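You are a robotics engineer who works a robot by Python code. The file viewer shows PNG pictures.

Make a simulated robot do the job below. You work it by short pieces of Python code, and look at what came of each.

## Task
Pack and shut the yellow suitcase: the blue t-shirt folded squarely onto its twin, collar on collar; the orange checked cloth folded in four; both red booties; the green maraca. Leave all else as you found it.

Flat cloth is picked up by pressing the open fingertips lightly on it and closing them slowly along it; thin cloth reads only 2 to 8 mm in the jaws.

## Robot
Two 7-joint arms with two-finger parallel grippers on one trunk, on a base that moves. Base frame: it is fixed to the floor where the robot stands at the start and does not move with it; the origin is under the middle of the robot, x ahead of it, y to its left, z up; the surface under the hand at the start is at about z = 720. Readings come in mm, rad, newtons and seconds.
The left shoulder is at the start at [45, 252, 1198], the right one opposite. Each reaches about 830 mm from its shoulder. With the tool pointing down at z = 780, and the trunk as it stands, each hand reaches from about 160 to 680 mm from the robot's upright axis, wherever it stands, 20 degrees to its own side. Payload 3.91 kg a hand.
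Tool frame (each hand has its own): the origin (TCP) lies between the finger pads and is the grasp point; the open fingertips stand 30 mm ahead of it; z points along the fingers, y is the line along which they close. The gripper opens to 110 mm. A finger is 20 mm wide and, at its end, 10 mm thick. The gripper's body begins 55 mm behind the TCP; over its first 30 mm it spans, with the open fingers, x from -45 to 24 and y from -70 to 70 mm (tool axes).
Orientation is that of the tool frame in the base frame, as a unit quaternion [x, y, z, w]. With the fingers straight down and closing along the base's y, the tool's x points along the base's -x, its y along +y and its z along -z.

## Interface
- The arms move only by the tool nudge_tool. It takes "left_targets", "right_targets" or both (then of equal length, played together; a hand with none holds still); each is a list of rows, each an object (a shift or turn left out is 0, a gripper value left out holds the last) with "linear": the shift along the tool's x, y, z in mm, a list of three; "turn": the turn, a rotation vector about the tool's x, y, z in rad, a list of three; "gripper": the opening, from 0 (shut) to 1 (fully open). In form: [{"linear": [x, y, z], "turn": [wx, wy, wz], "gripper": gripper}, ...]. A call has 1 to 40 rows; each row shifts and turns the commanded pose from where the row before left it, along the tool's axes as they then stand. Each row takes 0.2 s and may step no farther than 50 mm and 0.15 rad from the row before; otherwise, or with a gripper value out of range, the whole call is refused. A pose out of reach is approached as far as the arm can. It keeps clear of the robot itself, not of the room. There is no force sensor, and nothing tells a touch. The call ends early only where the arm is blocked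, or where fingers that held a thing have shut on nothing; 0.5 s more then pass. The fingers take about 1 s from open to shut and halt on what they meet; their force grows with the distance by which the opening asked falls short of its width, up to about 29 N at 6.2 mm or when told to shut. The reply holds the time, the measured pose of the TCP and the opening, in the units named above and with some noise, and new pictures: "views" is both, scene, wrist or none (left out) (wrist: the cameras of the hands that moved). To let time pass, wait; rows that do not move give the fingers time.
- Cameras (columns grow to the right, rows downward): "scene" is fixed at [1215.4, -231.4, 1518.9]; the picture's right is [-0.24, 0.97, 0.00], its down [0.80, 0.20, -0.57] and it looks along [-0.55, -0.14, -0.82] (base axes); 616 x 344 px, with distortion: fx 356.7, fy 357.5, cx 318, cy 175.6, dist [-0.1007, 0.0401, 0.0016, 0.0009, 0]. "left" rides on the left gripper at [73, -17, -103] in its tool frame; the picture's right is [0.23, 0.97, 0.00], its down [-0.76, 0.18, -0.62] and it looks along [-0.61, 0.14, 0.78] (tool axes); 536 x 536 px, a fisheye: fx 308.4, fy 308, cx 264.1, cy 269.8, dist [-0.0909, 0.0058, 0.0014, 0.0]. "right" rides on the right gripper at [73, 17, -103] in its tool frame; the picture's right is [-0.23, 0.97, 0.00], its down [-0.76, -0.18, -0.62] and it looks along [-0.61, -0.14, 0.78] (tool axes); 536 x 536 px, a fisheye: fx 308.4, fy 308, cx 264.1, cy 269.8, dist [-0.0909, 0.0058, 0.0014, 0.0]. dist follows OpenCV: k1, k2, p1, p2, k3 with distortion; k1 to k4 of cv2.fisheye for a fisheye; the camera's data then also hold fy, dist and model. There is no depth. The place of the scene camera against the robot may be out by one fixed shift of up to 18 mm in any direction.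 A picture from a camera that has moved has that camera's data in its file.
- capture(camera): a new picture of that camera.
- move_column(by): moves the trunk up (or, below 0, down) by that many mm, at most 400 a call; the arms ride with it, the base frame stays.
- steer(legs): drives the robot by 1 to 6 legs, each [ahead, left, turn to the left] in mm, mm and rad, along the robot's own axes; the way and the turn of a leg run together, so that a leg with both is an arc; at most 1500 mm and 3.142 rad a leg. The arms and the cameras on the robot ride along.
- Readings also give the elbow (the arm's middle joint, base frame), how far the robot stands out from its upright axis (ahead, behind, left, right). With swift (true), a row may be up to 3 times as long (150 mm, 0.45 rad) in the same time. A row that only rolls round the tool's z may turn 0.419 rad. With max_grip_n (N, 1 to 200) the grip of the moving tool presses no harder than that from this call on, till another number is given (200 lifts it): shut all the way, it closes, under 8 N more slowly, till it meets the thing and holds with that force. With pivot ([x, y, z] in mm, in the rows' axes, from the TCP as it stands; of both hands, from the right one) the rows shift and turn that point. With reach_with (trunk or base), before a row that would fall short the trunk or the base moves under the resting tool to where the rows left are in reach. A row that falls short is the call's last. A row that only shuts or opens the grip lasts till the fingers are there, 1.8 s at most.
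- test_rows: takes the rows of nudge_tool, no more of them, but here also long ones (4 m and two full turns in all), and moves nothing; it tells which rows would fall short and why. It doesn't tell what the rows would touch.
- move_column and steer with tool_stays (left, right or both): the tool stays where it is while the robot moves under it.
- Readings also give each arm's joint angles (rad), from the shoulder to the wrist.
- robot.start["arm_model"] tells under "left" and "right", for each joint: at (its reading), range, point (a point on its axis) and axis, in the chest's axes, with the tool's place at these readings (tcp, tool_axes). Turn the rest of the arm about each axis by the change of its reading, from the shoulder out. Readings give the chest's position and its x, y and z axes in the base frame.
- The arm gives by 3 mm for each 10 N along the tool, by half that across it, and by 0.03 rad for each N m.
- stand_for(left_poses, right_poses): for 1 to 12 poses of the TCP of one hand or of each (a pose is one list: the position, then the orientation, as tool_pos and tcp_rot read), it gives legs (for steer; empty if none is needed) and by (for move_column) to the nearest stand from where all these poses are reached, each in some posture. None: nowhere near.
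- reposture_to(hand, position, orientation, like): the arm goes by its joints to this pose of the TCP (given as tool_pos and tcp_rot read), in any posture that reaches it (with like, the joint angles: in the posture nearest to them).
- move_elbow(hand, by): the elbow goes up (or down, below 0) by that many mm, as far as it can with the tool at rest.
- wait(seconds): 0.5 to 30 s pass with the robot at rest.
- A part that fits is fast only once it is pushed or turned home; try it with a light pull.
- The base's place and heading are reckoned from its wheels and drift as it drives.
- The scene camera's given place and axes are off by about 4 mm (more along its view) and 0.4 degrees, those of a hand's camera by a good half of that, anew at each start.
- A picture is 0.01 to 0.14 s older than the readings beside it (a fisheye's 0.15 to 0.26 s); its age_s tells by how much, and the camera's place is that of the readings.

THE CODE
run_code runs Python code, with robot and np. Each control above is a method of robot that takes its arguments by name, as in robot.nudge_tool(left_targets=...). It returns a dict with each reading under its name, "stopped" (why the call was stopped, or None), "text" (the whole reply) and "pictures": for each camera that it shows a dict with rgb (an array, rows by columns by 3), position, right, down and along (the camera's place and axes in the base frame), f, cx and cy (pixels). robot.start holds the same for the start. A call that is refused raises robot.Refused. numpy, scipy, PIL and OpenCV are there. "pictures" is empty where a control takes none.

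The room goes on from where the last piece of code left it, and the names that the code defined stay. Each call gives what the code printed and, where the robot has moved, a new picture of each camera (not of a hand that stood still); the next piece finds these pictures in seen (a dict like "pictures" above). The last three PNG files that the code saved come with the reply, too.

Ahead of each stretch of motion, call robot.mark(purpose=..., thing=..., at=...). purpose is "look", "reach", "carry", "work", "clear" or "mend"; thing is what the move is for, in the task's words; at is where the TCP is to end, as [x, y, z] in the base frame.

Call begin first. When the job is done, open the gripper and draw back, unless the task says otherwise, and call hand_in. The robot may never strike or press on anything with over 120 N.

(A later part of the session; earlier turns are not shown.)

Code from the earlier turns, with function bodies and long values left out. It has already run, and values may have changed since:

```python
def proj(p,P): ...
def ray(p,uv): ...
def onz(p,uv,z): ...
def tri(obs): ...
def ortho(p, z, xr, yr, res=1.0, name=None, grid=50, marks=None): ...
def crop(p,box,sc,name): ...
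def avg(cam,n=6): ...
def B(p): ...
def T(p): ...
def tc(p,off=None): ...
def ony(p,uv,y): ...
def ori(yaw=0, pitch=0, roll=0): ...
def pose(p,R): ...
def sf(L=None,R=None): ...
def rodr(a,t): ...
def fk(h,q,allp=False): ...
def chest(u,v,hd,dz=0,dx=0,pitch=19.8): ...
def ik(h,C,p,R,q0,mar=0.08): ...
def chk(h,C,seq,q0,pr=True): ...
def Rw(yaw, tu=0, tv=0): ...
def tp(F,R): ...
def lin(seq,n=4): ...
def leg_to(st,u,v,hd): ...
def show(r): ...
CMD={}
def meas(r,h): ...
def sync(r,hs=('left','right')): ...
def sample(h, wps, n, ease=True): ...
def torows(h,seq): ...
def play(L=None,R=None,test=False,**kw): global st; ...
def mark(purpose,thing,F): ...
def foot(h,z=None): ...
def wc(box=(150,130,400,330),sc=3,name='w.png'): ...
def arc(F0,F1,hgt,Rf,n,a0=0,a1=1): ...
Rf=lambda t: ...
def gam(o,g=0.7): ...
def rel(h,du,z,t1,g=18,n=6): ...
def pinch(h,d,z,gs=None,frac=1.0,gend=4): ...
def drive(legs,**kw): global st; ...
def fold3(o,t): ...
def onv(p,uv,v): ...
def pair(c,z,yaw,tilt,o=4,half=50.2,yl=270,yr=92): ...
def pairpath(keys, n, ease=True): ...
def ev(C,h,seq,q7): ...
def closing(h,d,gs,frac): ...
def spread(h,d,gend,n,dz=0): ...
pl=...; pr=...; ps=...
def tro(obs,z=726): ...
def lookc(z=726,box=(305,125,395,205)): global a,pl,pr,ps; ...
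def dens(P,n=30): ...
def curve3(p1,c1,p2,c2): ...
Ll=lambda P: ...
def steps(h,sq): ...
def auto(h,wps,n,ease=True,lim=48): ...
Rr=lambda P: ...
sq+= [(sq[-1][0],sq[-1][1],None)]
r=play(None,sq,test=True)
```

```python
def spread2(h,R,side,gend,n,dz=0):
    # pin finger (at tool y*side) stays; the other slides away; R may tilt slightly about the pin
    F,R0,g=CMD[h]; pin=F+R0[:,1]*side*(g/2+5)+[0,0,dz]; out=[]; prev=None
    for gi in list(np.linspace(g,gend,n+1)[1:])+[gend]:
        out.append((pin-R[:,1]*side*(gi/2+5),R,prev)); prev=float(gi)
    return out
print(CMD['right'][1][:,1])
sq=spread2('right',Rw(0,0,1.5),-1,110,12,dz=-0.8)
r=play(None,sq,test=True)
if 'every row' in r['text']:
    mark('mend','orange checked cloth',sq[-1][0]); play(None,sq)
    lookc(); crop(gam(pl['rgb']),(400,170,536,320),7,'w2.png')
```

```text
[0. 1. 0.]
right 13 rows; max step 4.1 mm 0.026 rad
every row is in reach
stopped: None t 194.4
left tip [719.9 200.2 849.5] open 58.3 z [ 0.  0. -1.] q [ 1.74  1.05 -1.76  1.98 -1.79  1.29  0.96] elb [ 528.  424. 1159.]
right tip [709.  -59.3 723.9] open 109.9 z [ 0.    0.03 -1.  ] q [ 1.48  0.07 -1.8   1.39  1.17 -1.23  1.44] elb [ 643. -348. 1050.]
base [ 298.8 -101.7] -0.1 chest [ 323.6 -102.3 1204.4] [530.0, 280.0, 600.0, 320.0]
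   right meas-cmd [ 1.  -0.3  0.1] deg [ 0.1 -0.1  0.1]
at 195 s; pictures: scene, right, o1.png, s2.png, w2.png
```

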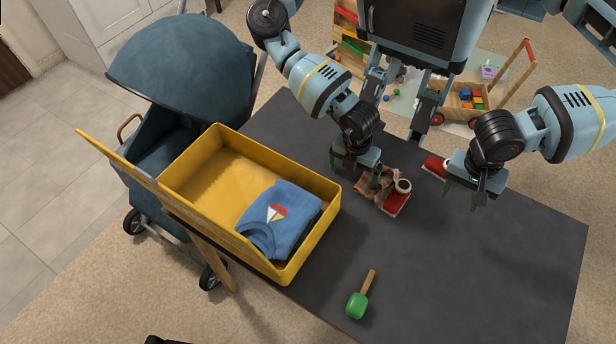

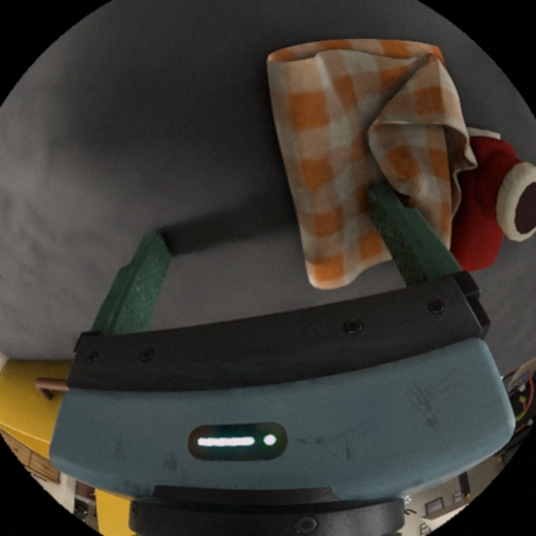

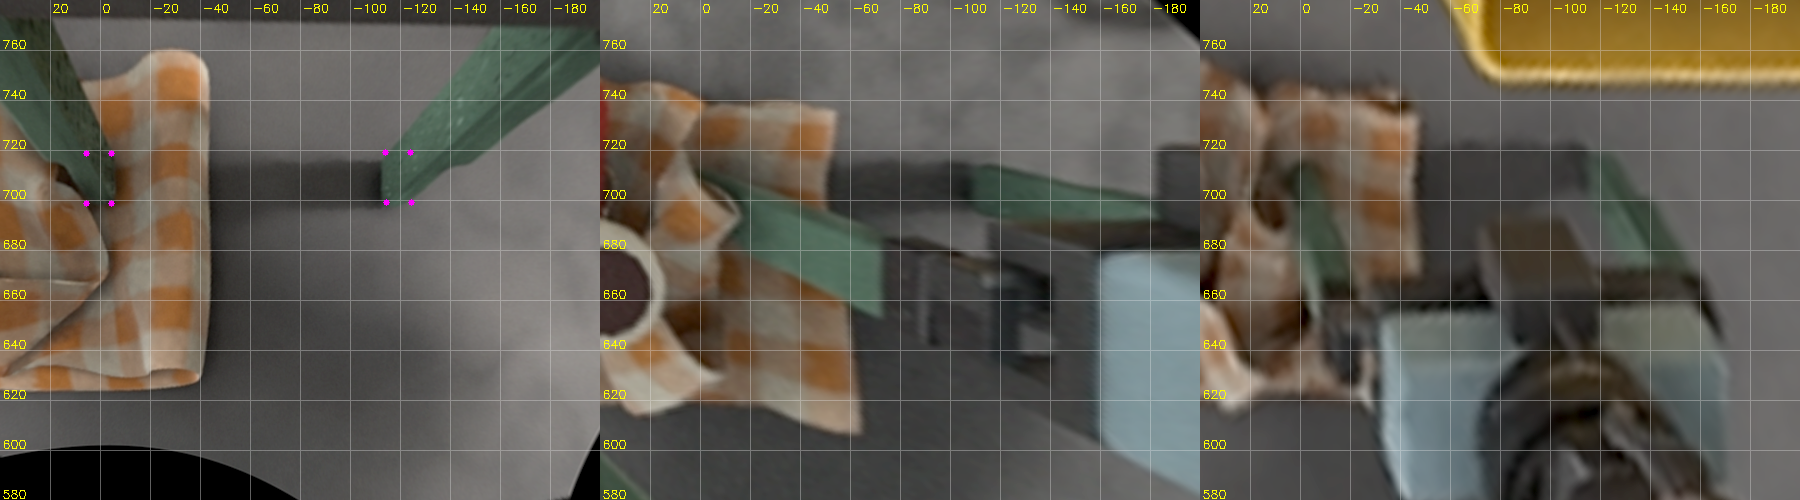

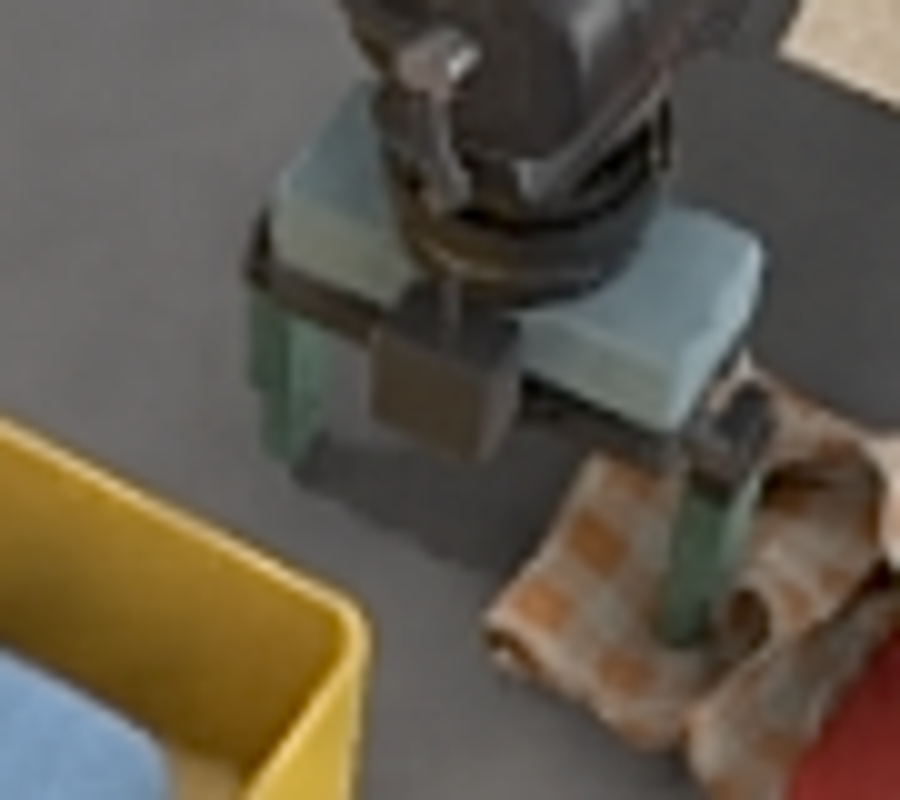

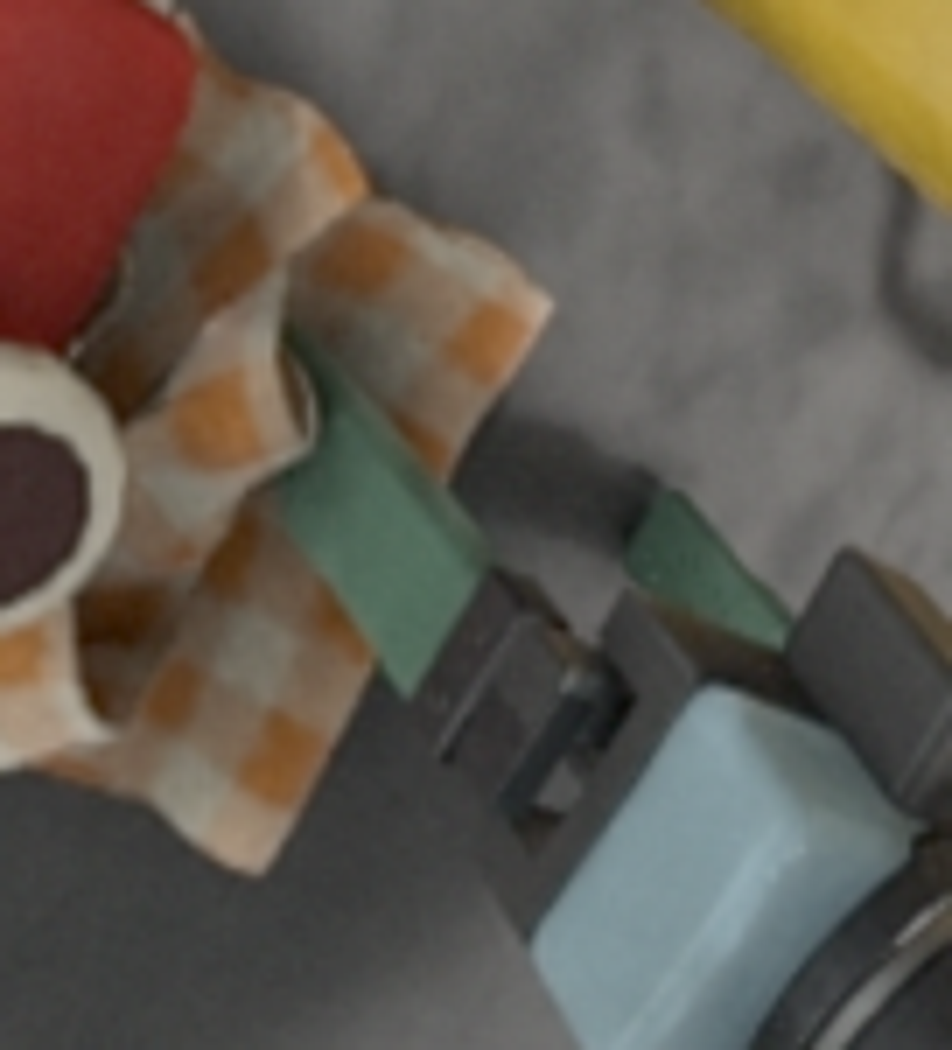

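```python
F,R0,g=CMD['right']; pin=F+R0[:,1]*(g/2+5); print(pin)
R=Rw(0,0,-4); c=lambda p,g=110: np.array(p,float)-R[:,1]*(g/2+5)
sq=[(0.5*(F+c([pin[0],pin[1],722.5])),Rw(0,0,-1.2),None),(c([pin[0],pin[1],722.5]),R,None)]
save=CMD['right']; CMD['right']=[sq[-1][0],R,110]
sq+=sample('right',[(1,c([pin[0]-6,pin[1]-85,722.5]),R,None)],8)
CMD['right']=save
r=play(None,sq,test=True)
if 'every row' in r['text']:
    mark('mend','orange checked cloth',sq[-1][0]); play(None,sq)
    lookc(); crop(gam(pl['rgb']),(400,170,536,320),7,'w2.png')
```

```text
[708.    1.  725.3]
right 10 rows; max step 13.5 mm 0.049 rad
every row is in reach
stopped: None t 196.8
left tip [719.8 200.2 849.5] open 58.3 z [ 0.  0. -1.] q [ 1.74  1.05 -1.76  1.98 -1.79  1.29  0.96] elb [ 528.  424. 1159.]
right tip [ 702.5 -142.8  727.9] open 109.9 z [ 0.01 -0.06 -1.  ] q [ 1.53  0.25 -1.87  1.59  1.15 -1.27  1.48] elb [ 645. -409. 1066.]
base [ 298.8 -101.7] -0.1 chest [ 323.2 -102.5 1204.6] [520.0, 280.0, 600.0, 380.0]
   right meas-cmd [0.5 1.1 1.2] deg [ 0.6 -0.4  0. ]
at 197 s; pictures: scene, right, o1.png, s2.png, w2.png
```

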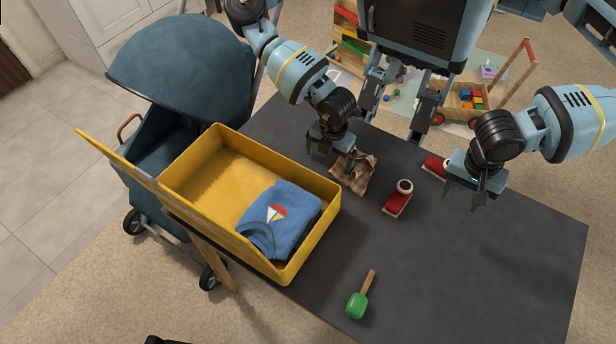

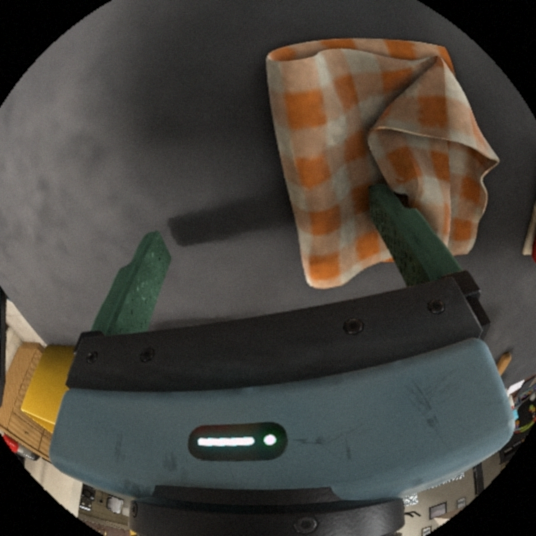

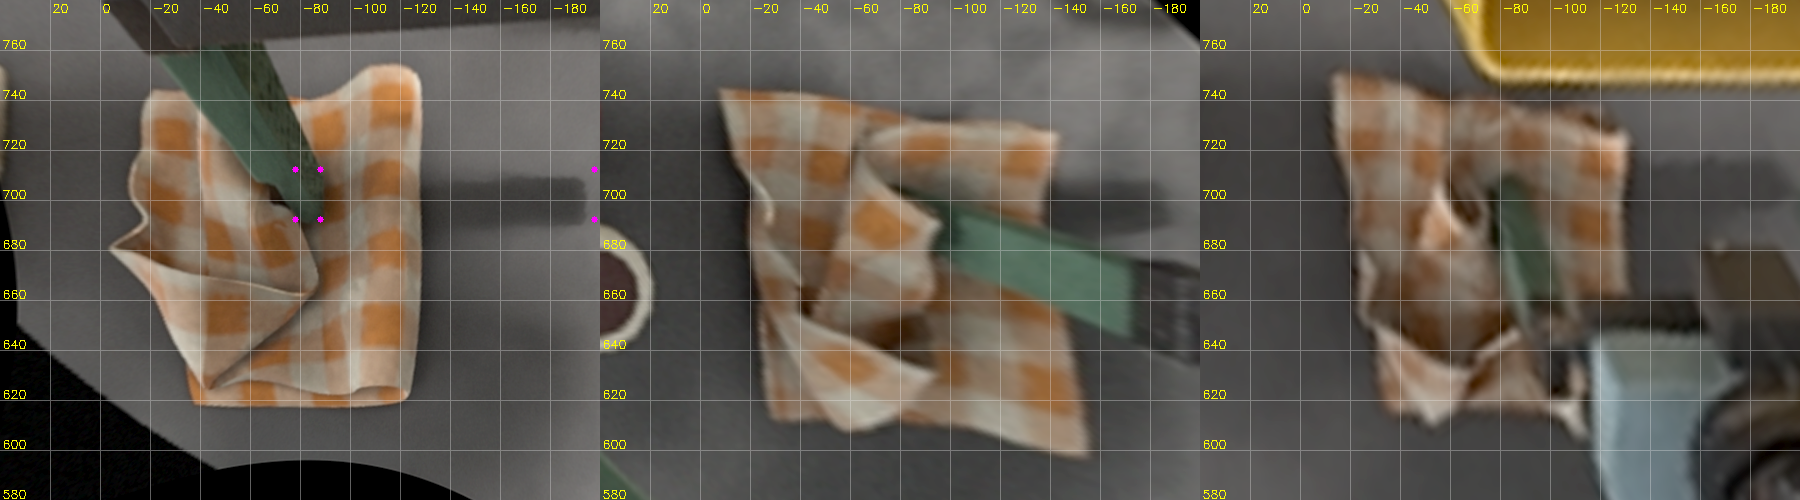

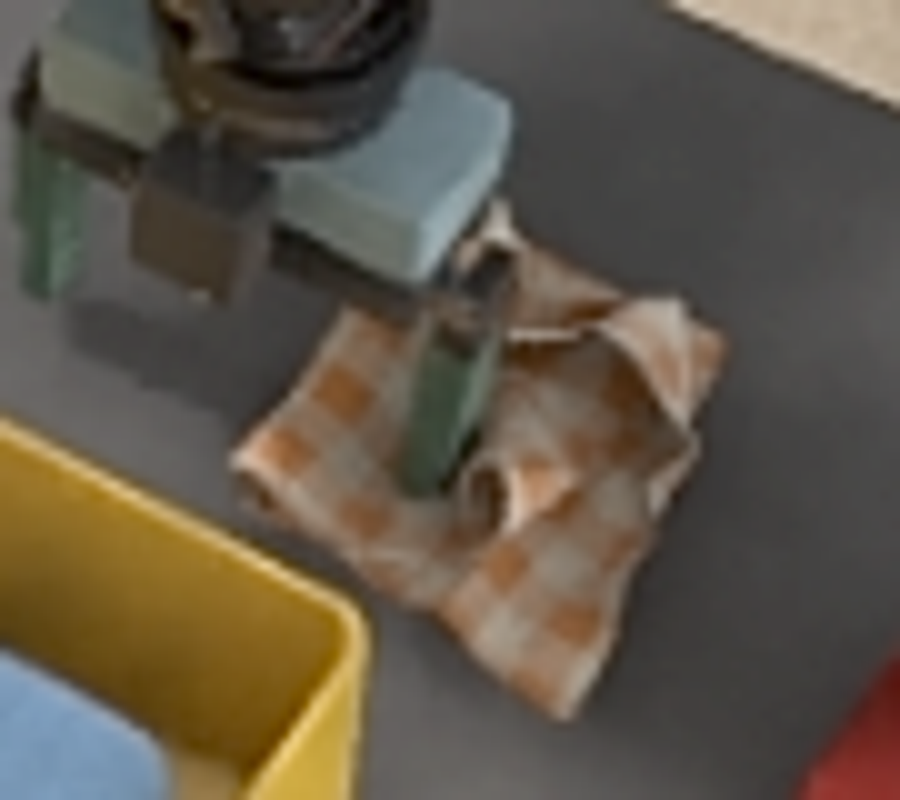

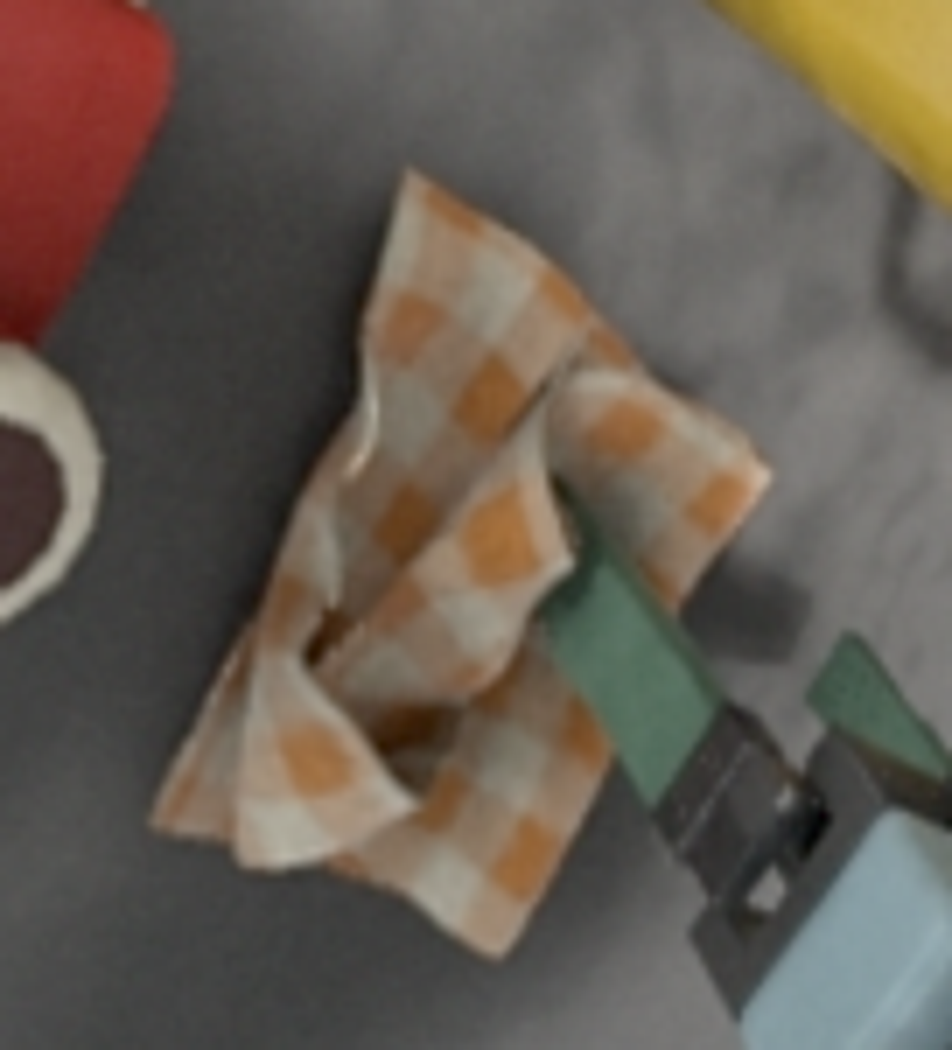

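```python
F,R0,g=CMD['right']; P0=F+R0[:,1]*(g/2+5); print(P0)
def about(P,R,g,side): return np.array(P,float)-R[:,1]*side*(g/2+5)
sq=[]; prev=None
# +v finger stays under the standing corner, rising 15 mm, while the other comes in above the crease
for z,gi,tv in [(731,98,-4),(738,84,-4),(740,70,-4),(741,56,-3),(741,42,-2),(741,28,0),(741,16,2),(741,16,4)]:
    R=Rw(0,0,tv); sq.append((about([P0[0]-1,P0[1],z],R,gi,1),R,prev)); prev=gi
for z,tv in [(734,6),(727,8),(724.5,8),(724.5,8)]:
    R=Rw(0,0,tv); sq.append((about([P0[0]-1,P0[1],z],R,16,1),R,None))
r=play(None,sq,test=True)
if 'every row' in r['text']:
    mark('mend','orange checked cloth',sq[-1][0]); play(None,sq)
    lookc(); crop(gam(pl['rgb']),(400,170,536,320),7,'w2.png')
```

```text
[702.  -84.  722.5]
right 12 rows; max step 10.1 mm 0.035 rad
every row is in reach
stopped: None t 199.3
left tip [719.5 200.3 849.6] open 58.3 z [ 0.  0. -1.] q [ 1.74  1.05 -1.76  1.98 -1.79  1.29  0.96] elb [ 528.  424. 1159.]
right tip [701.6 -95.8 726. ] open 15.4 z [ 0.    0.14 -0.99] q [ 1.48  0.25 -1.81  1.57  1.15 -1.11  1.44] elb [ 639. -408. 1052.]
base [ 298.8 -101.7] -0.1 chest [ 322.8 -102.4 1204.6] [520.0, 280.0, 600.0, 370.0]
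   right meas-cmd [0.6 1.1 3.3] deg [-0.1 -0.  -0. ]
at 199 s; pictures: scene, right, o1.png, s2.png, w2.png
```

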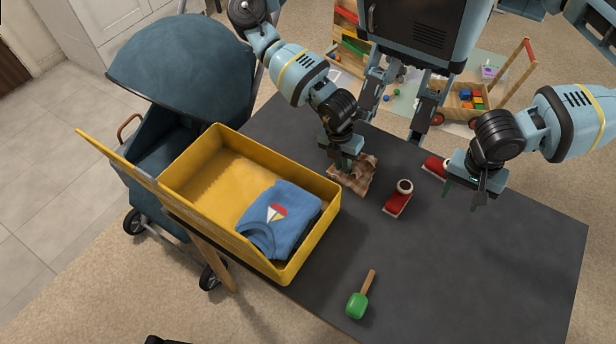

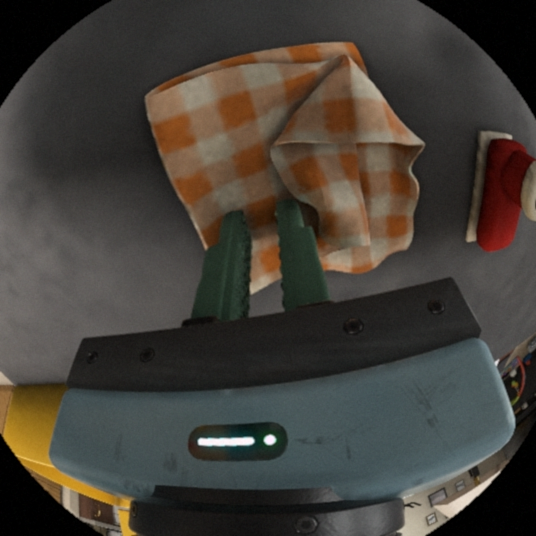

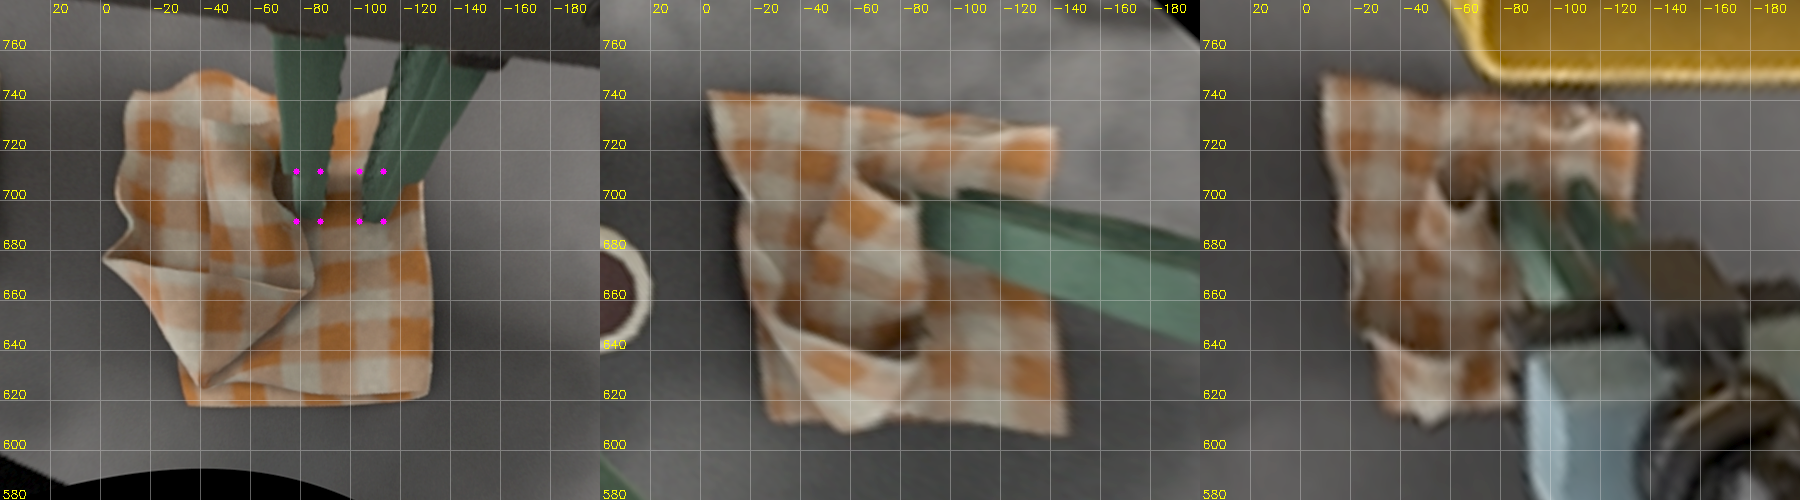

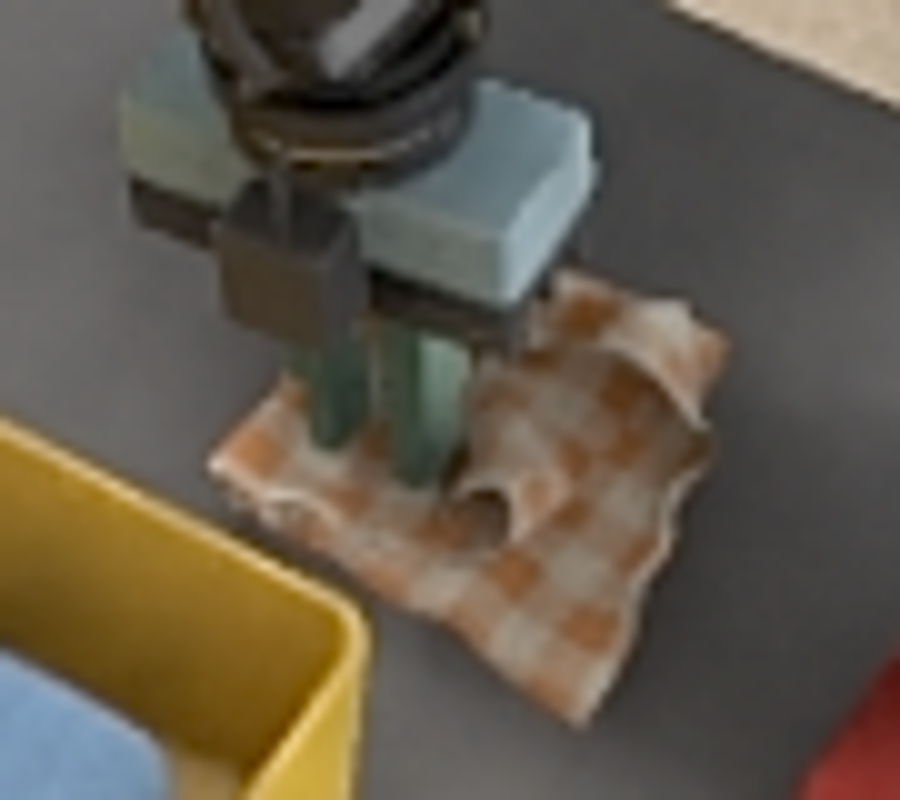

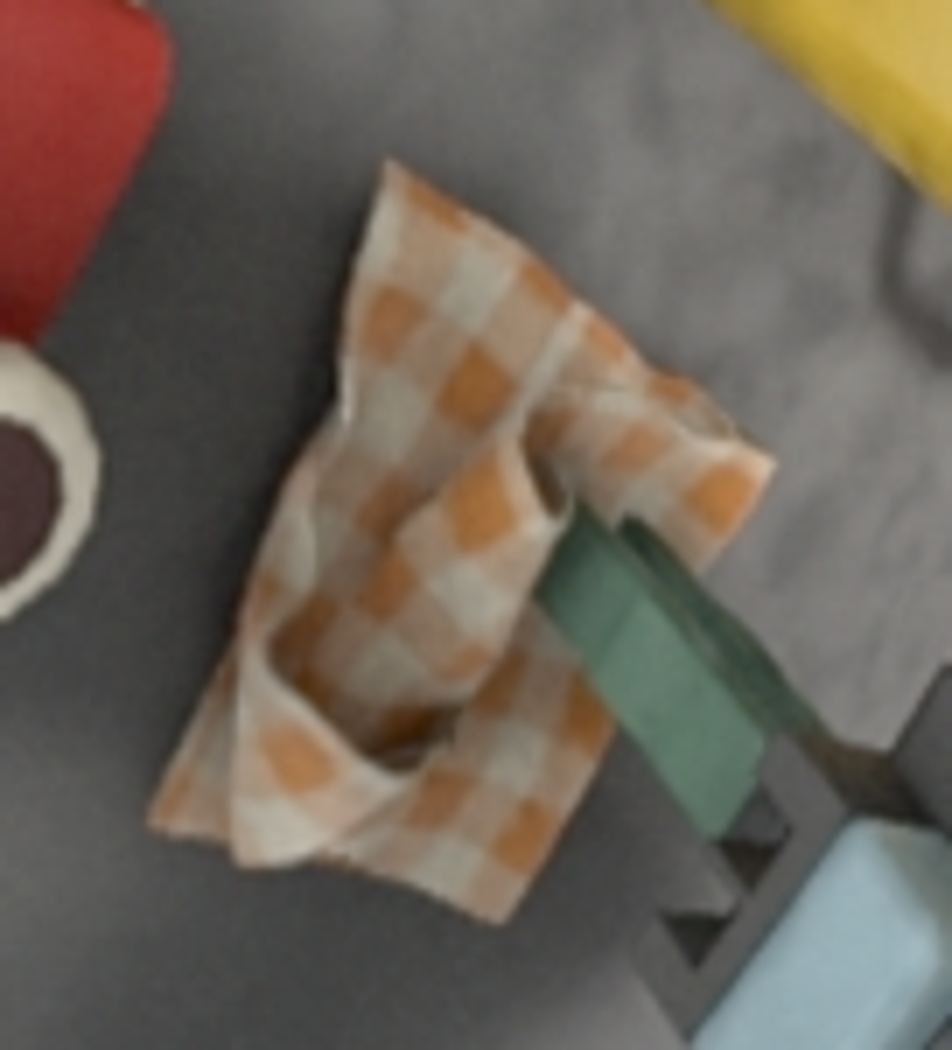

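```python
def iron(h,yaw,side,Rf,gs,dh):
    # pin = finger on tool y*side; Rf(angle) tilts so that the sliding finger is raised
    F,R0,g=CMD[h]; pin=F+R0[:,1]*side*(g/2+5); out=[]; gprev=g
    for gi,d in zip(list(gs)+[gs[-1]],list(dh)+[dh[-1]]):
        R=Rf(np.degrees(np.arcsin(d/(gi+10))))
        out.append((about(pin,R,gi,side),R,None if not out else gprev)); gprev=float(gi)
    return out
gs=np.linspace(16,110,14)[1:]; dh=np.interp(gs,[16,40,85,110],[3.6,5,5.5,4])
sq=iron('right',0,-1,lambda t:Rw(0,0,t),gs,dh)
r=play(None,sq,test=True)
if 'every row' in r['text']:
    mark('mend','orange checked cloth',sq[-1][0]); play(None,sq)
    lookc(); crop(gam(pl['rgb']),(400,170,536,320),7,'w2.png')
```

```text
right 14 rows; max step 4.2 mm 0.018 rad
every row is in reach
stopped: None t 202.2
left tip [719.7 200.3 849.5] open 58.3 z [ 0.  0. -1.] q [ 1.74  1.05 -1.76  1.98 -1.79  1.29  0.96] elb [ 528.  424. 1159.]
right tip [702.2 -50.2 724.7] open 109.9 z [ 0.01  0.02 -1.  ] q [ 1.48  0.04 -1.81  1.38  1.16 -1.24  1.46] elb [ 643. -339. 1049.]
base [ 298.8 -101.7] -0.1 chest [ 323.2 -102.4 1204.4] [520.0, 280.0, 600.0, 310.0]
   right meas-cmd [ 1.2 -0.3  1.8] deg [-0.8 -0.3  0.2]
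at 202 s; pictures: scene, right, o1.png, s2.png, w2.png
```

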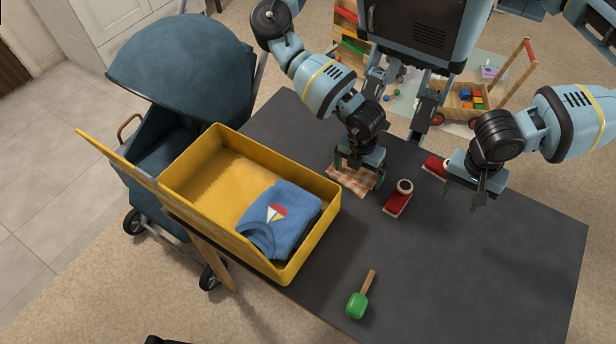

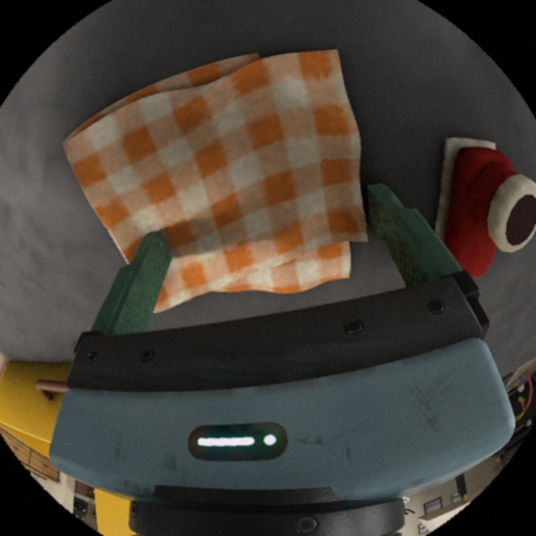

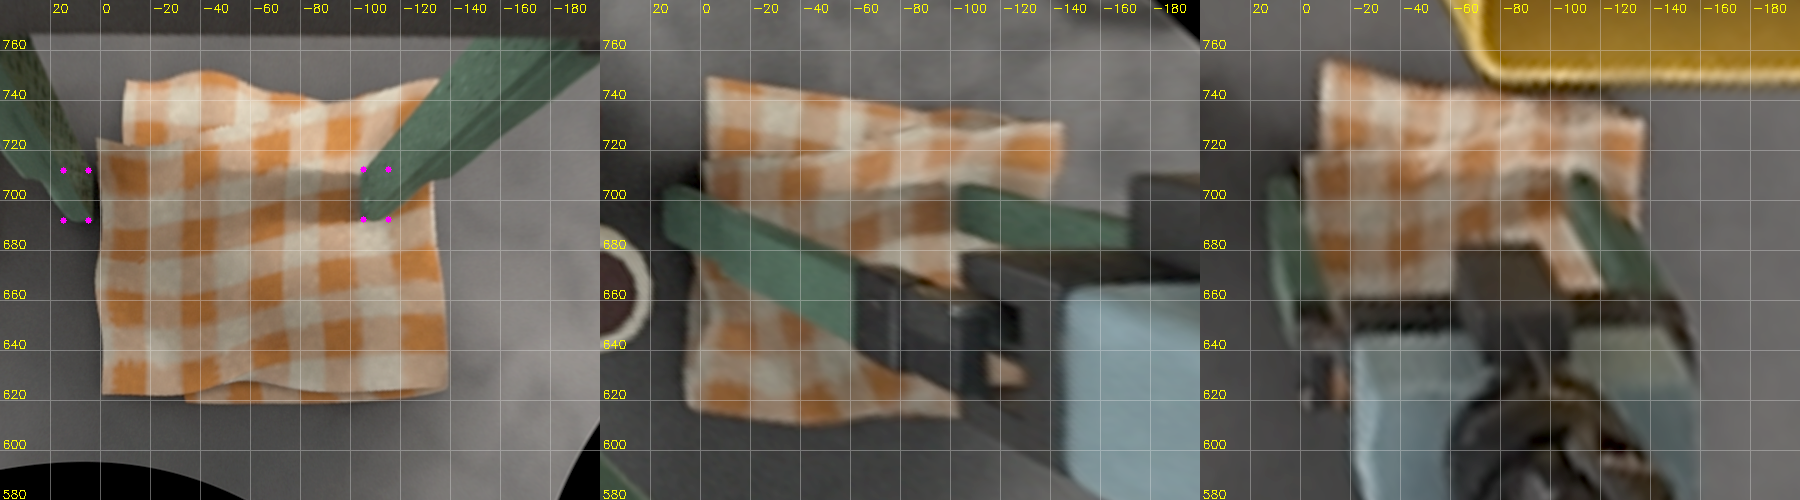

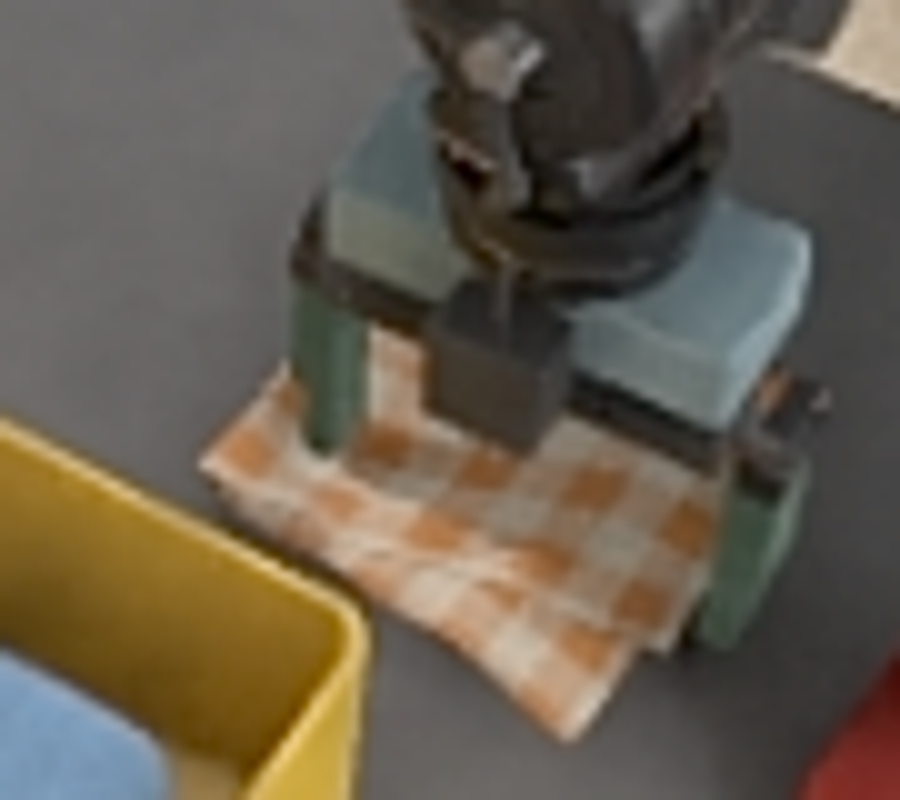

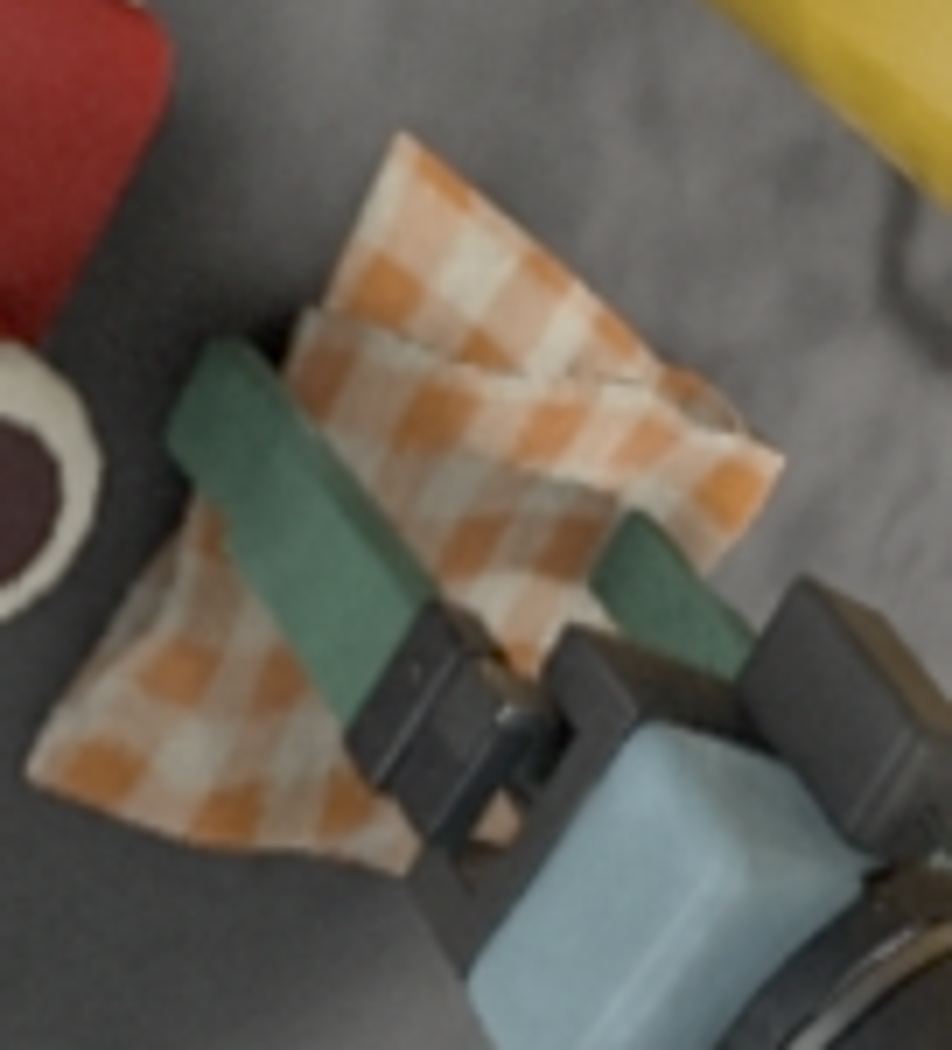

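```python
R=Rw(0,0,3.2); OUT=np.array([680,-148,720.6])
sq=auto('right',[(0.35,(698,-58,748),Rw(0,0,2),100),(0.75,about(OUT+[0,0,24],R,52,-1),R,52),(1,about(OUT,R,52,-1),R,52)],11)
sq+=[(sq[-1][0],R,None)]
prev=None
for gi in [48,44,40,36,32,28,28]:
    R=Rw(0,0,np.degrees(np.arcsin(3.4/(gi+10)))); sq.append((about(OUT,R,gi,-1),R,prev)); prev=gi
r=play(None,sq,test=True)
if 'every row' in r['text']:
    mark('reach','orange checked cloth',sq[-1][0]); play(None,sq)
    lookc(); crop(gam(pl['rgb']),(400,170,536,320),7,'w2.png')
```

```text
right 19 rows; max step 24.4 mm 0.009 rad
every row is in reach
stopped: None t 206.7
left tip [719.9 200.  849.5] open 58.3 z [ 0.  0. -1.] q [ 1.74  1.05 -1.76  1.98 -1.79  1.29  0.96] elb [ 528.  424. 1159.]
right tip [ 680.7 -128.8  722.7] open 25.5 z [ 0.    0.09 -1.  ] q [ 1.48  0.32 -1.84  1.68  1.09 -1.16  1.5 ] elb [ 635. -432. 1054.]
base [ 298.8 -101.8] -0.1 chest [ 323.5 -102.6 1204.5] [520.0, 280.0, 600.0, 400.0]
   right meas-cmd [0.7 0.3 0.4] deg [-0.1 -0.1  0.3]
at 207 s; pictures: scene, right, o1.png, s2.png, w2.png
```

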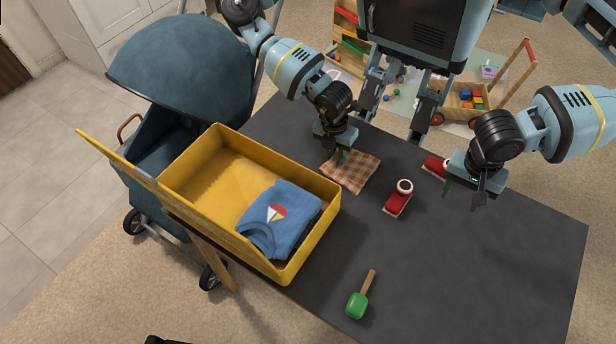

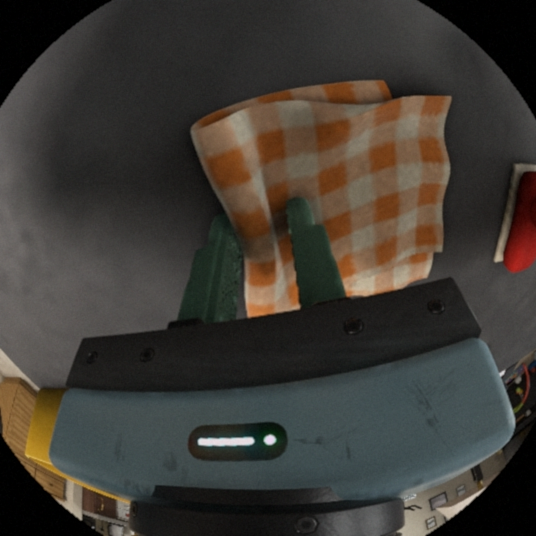

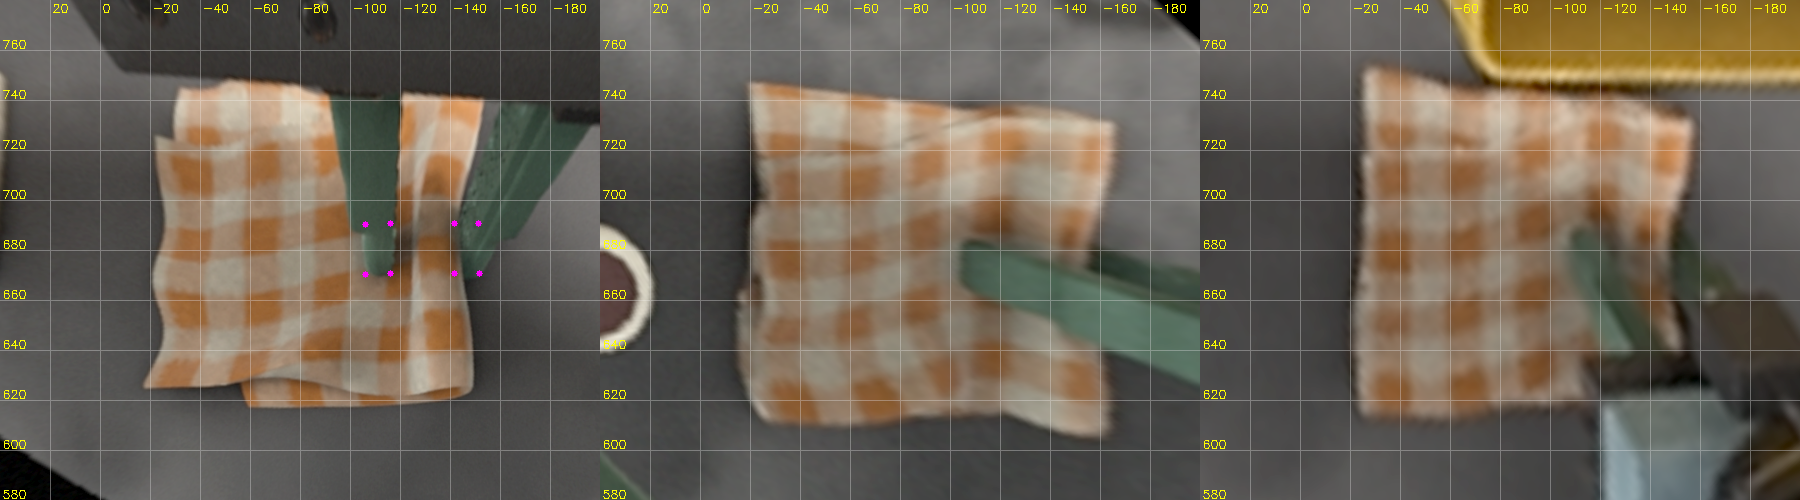

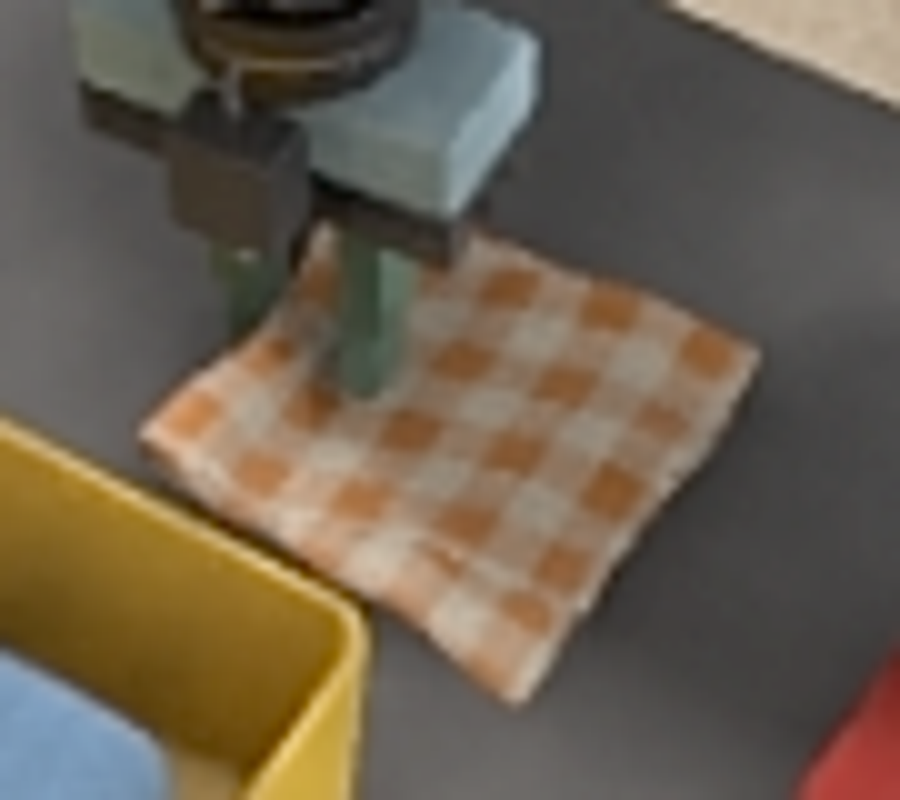

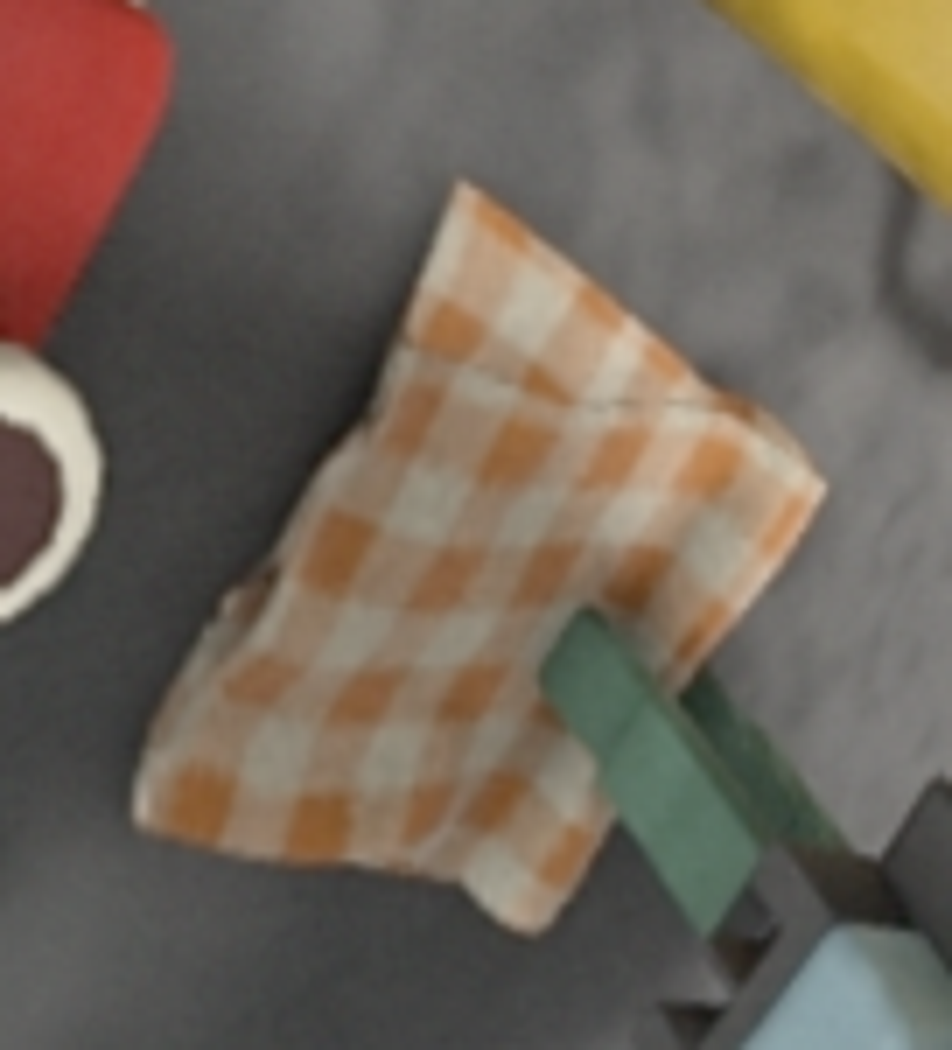

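```python
R=Rw(16,0,0)
sq=auto('right',[(0.4,(676,-126,748),Rw(3,0,3),34),(1,(624,-90,748),R,34)],8)
r=play(None,sq,test=True)
if 'every row' in r['text']:
    mark('mend','orange checked cloth',sq[-1][0]); play(None,sq)
    lookc(); crop(gam(pr['rgb']),(130,100,450,330),4,'w2.png')
```

```text
right 8 rows; max step 17.3 mm 0.061 rad
every row is in reach
stopped: None t 208.8
left tip [720.  200.1 849.5] open 58.3 z [ 0.  0. -1.] q [ 1.74  1.05 -1.76  1.98 -1.79  1.29  0.96] elb [ 528.  424. 1159.]
right tip [624.6 -89.3 747.5] open 34.5 z [ 0. -0. -1.] q [ 1.53  0.17 -1.89  1.78  1.1  -1.3   1.46] elb [ 647. -382. 1062.]
base [ 298.8 -101.7] -0.1 chest [ 323.5 -102.5 1204.7] [530.0, 280.0, 600.0, 340.0]
   right meas-cmd [ 0.6  0.7 -0.5] deg [-0.1 -0.1 -0.2]
at 209 s; pictures: scene, right, o1.png, s2.png, w2.png
```

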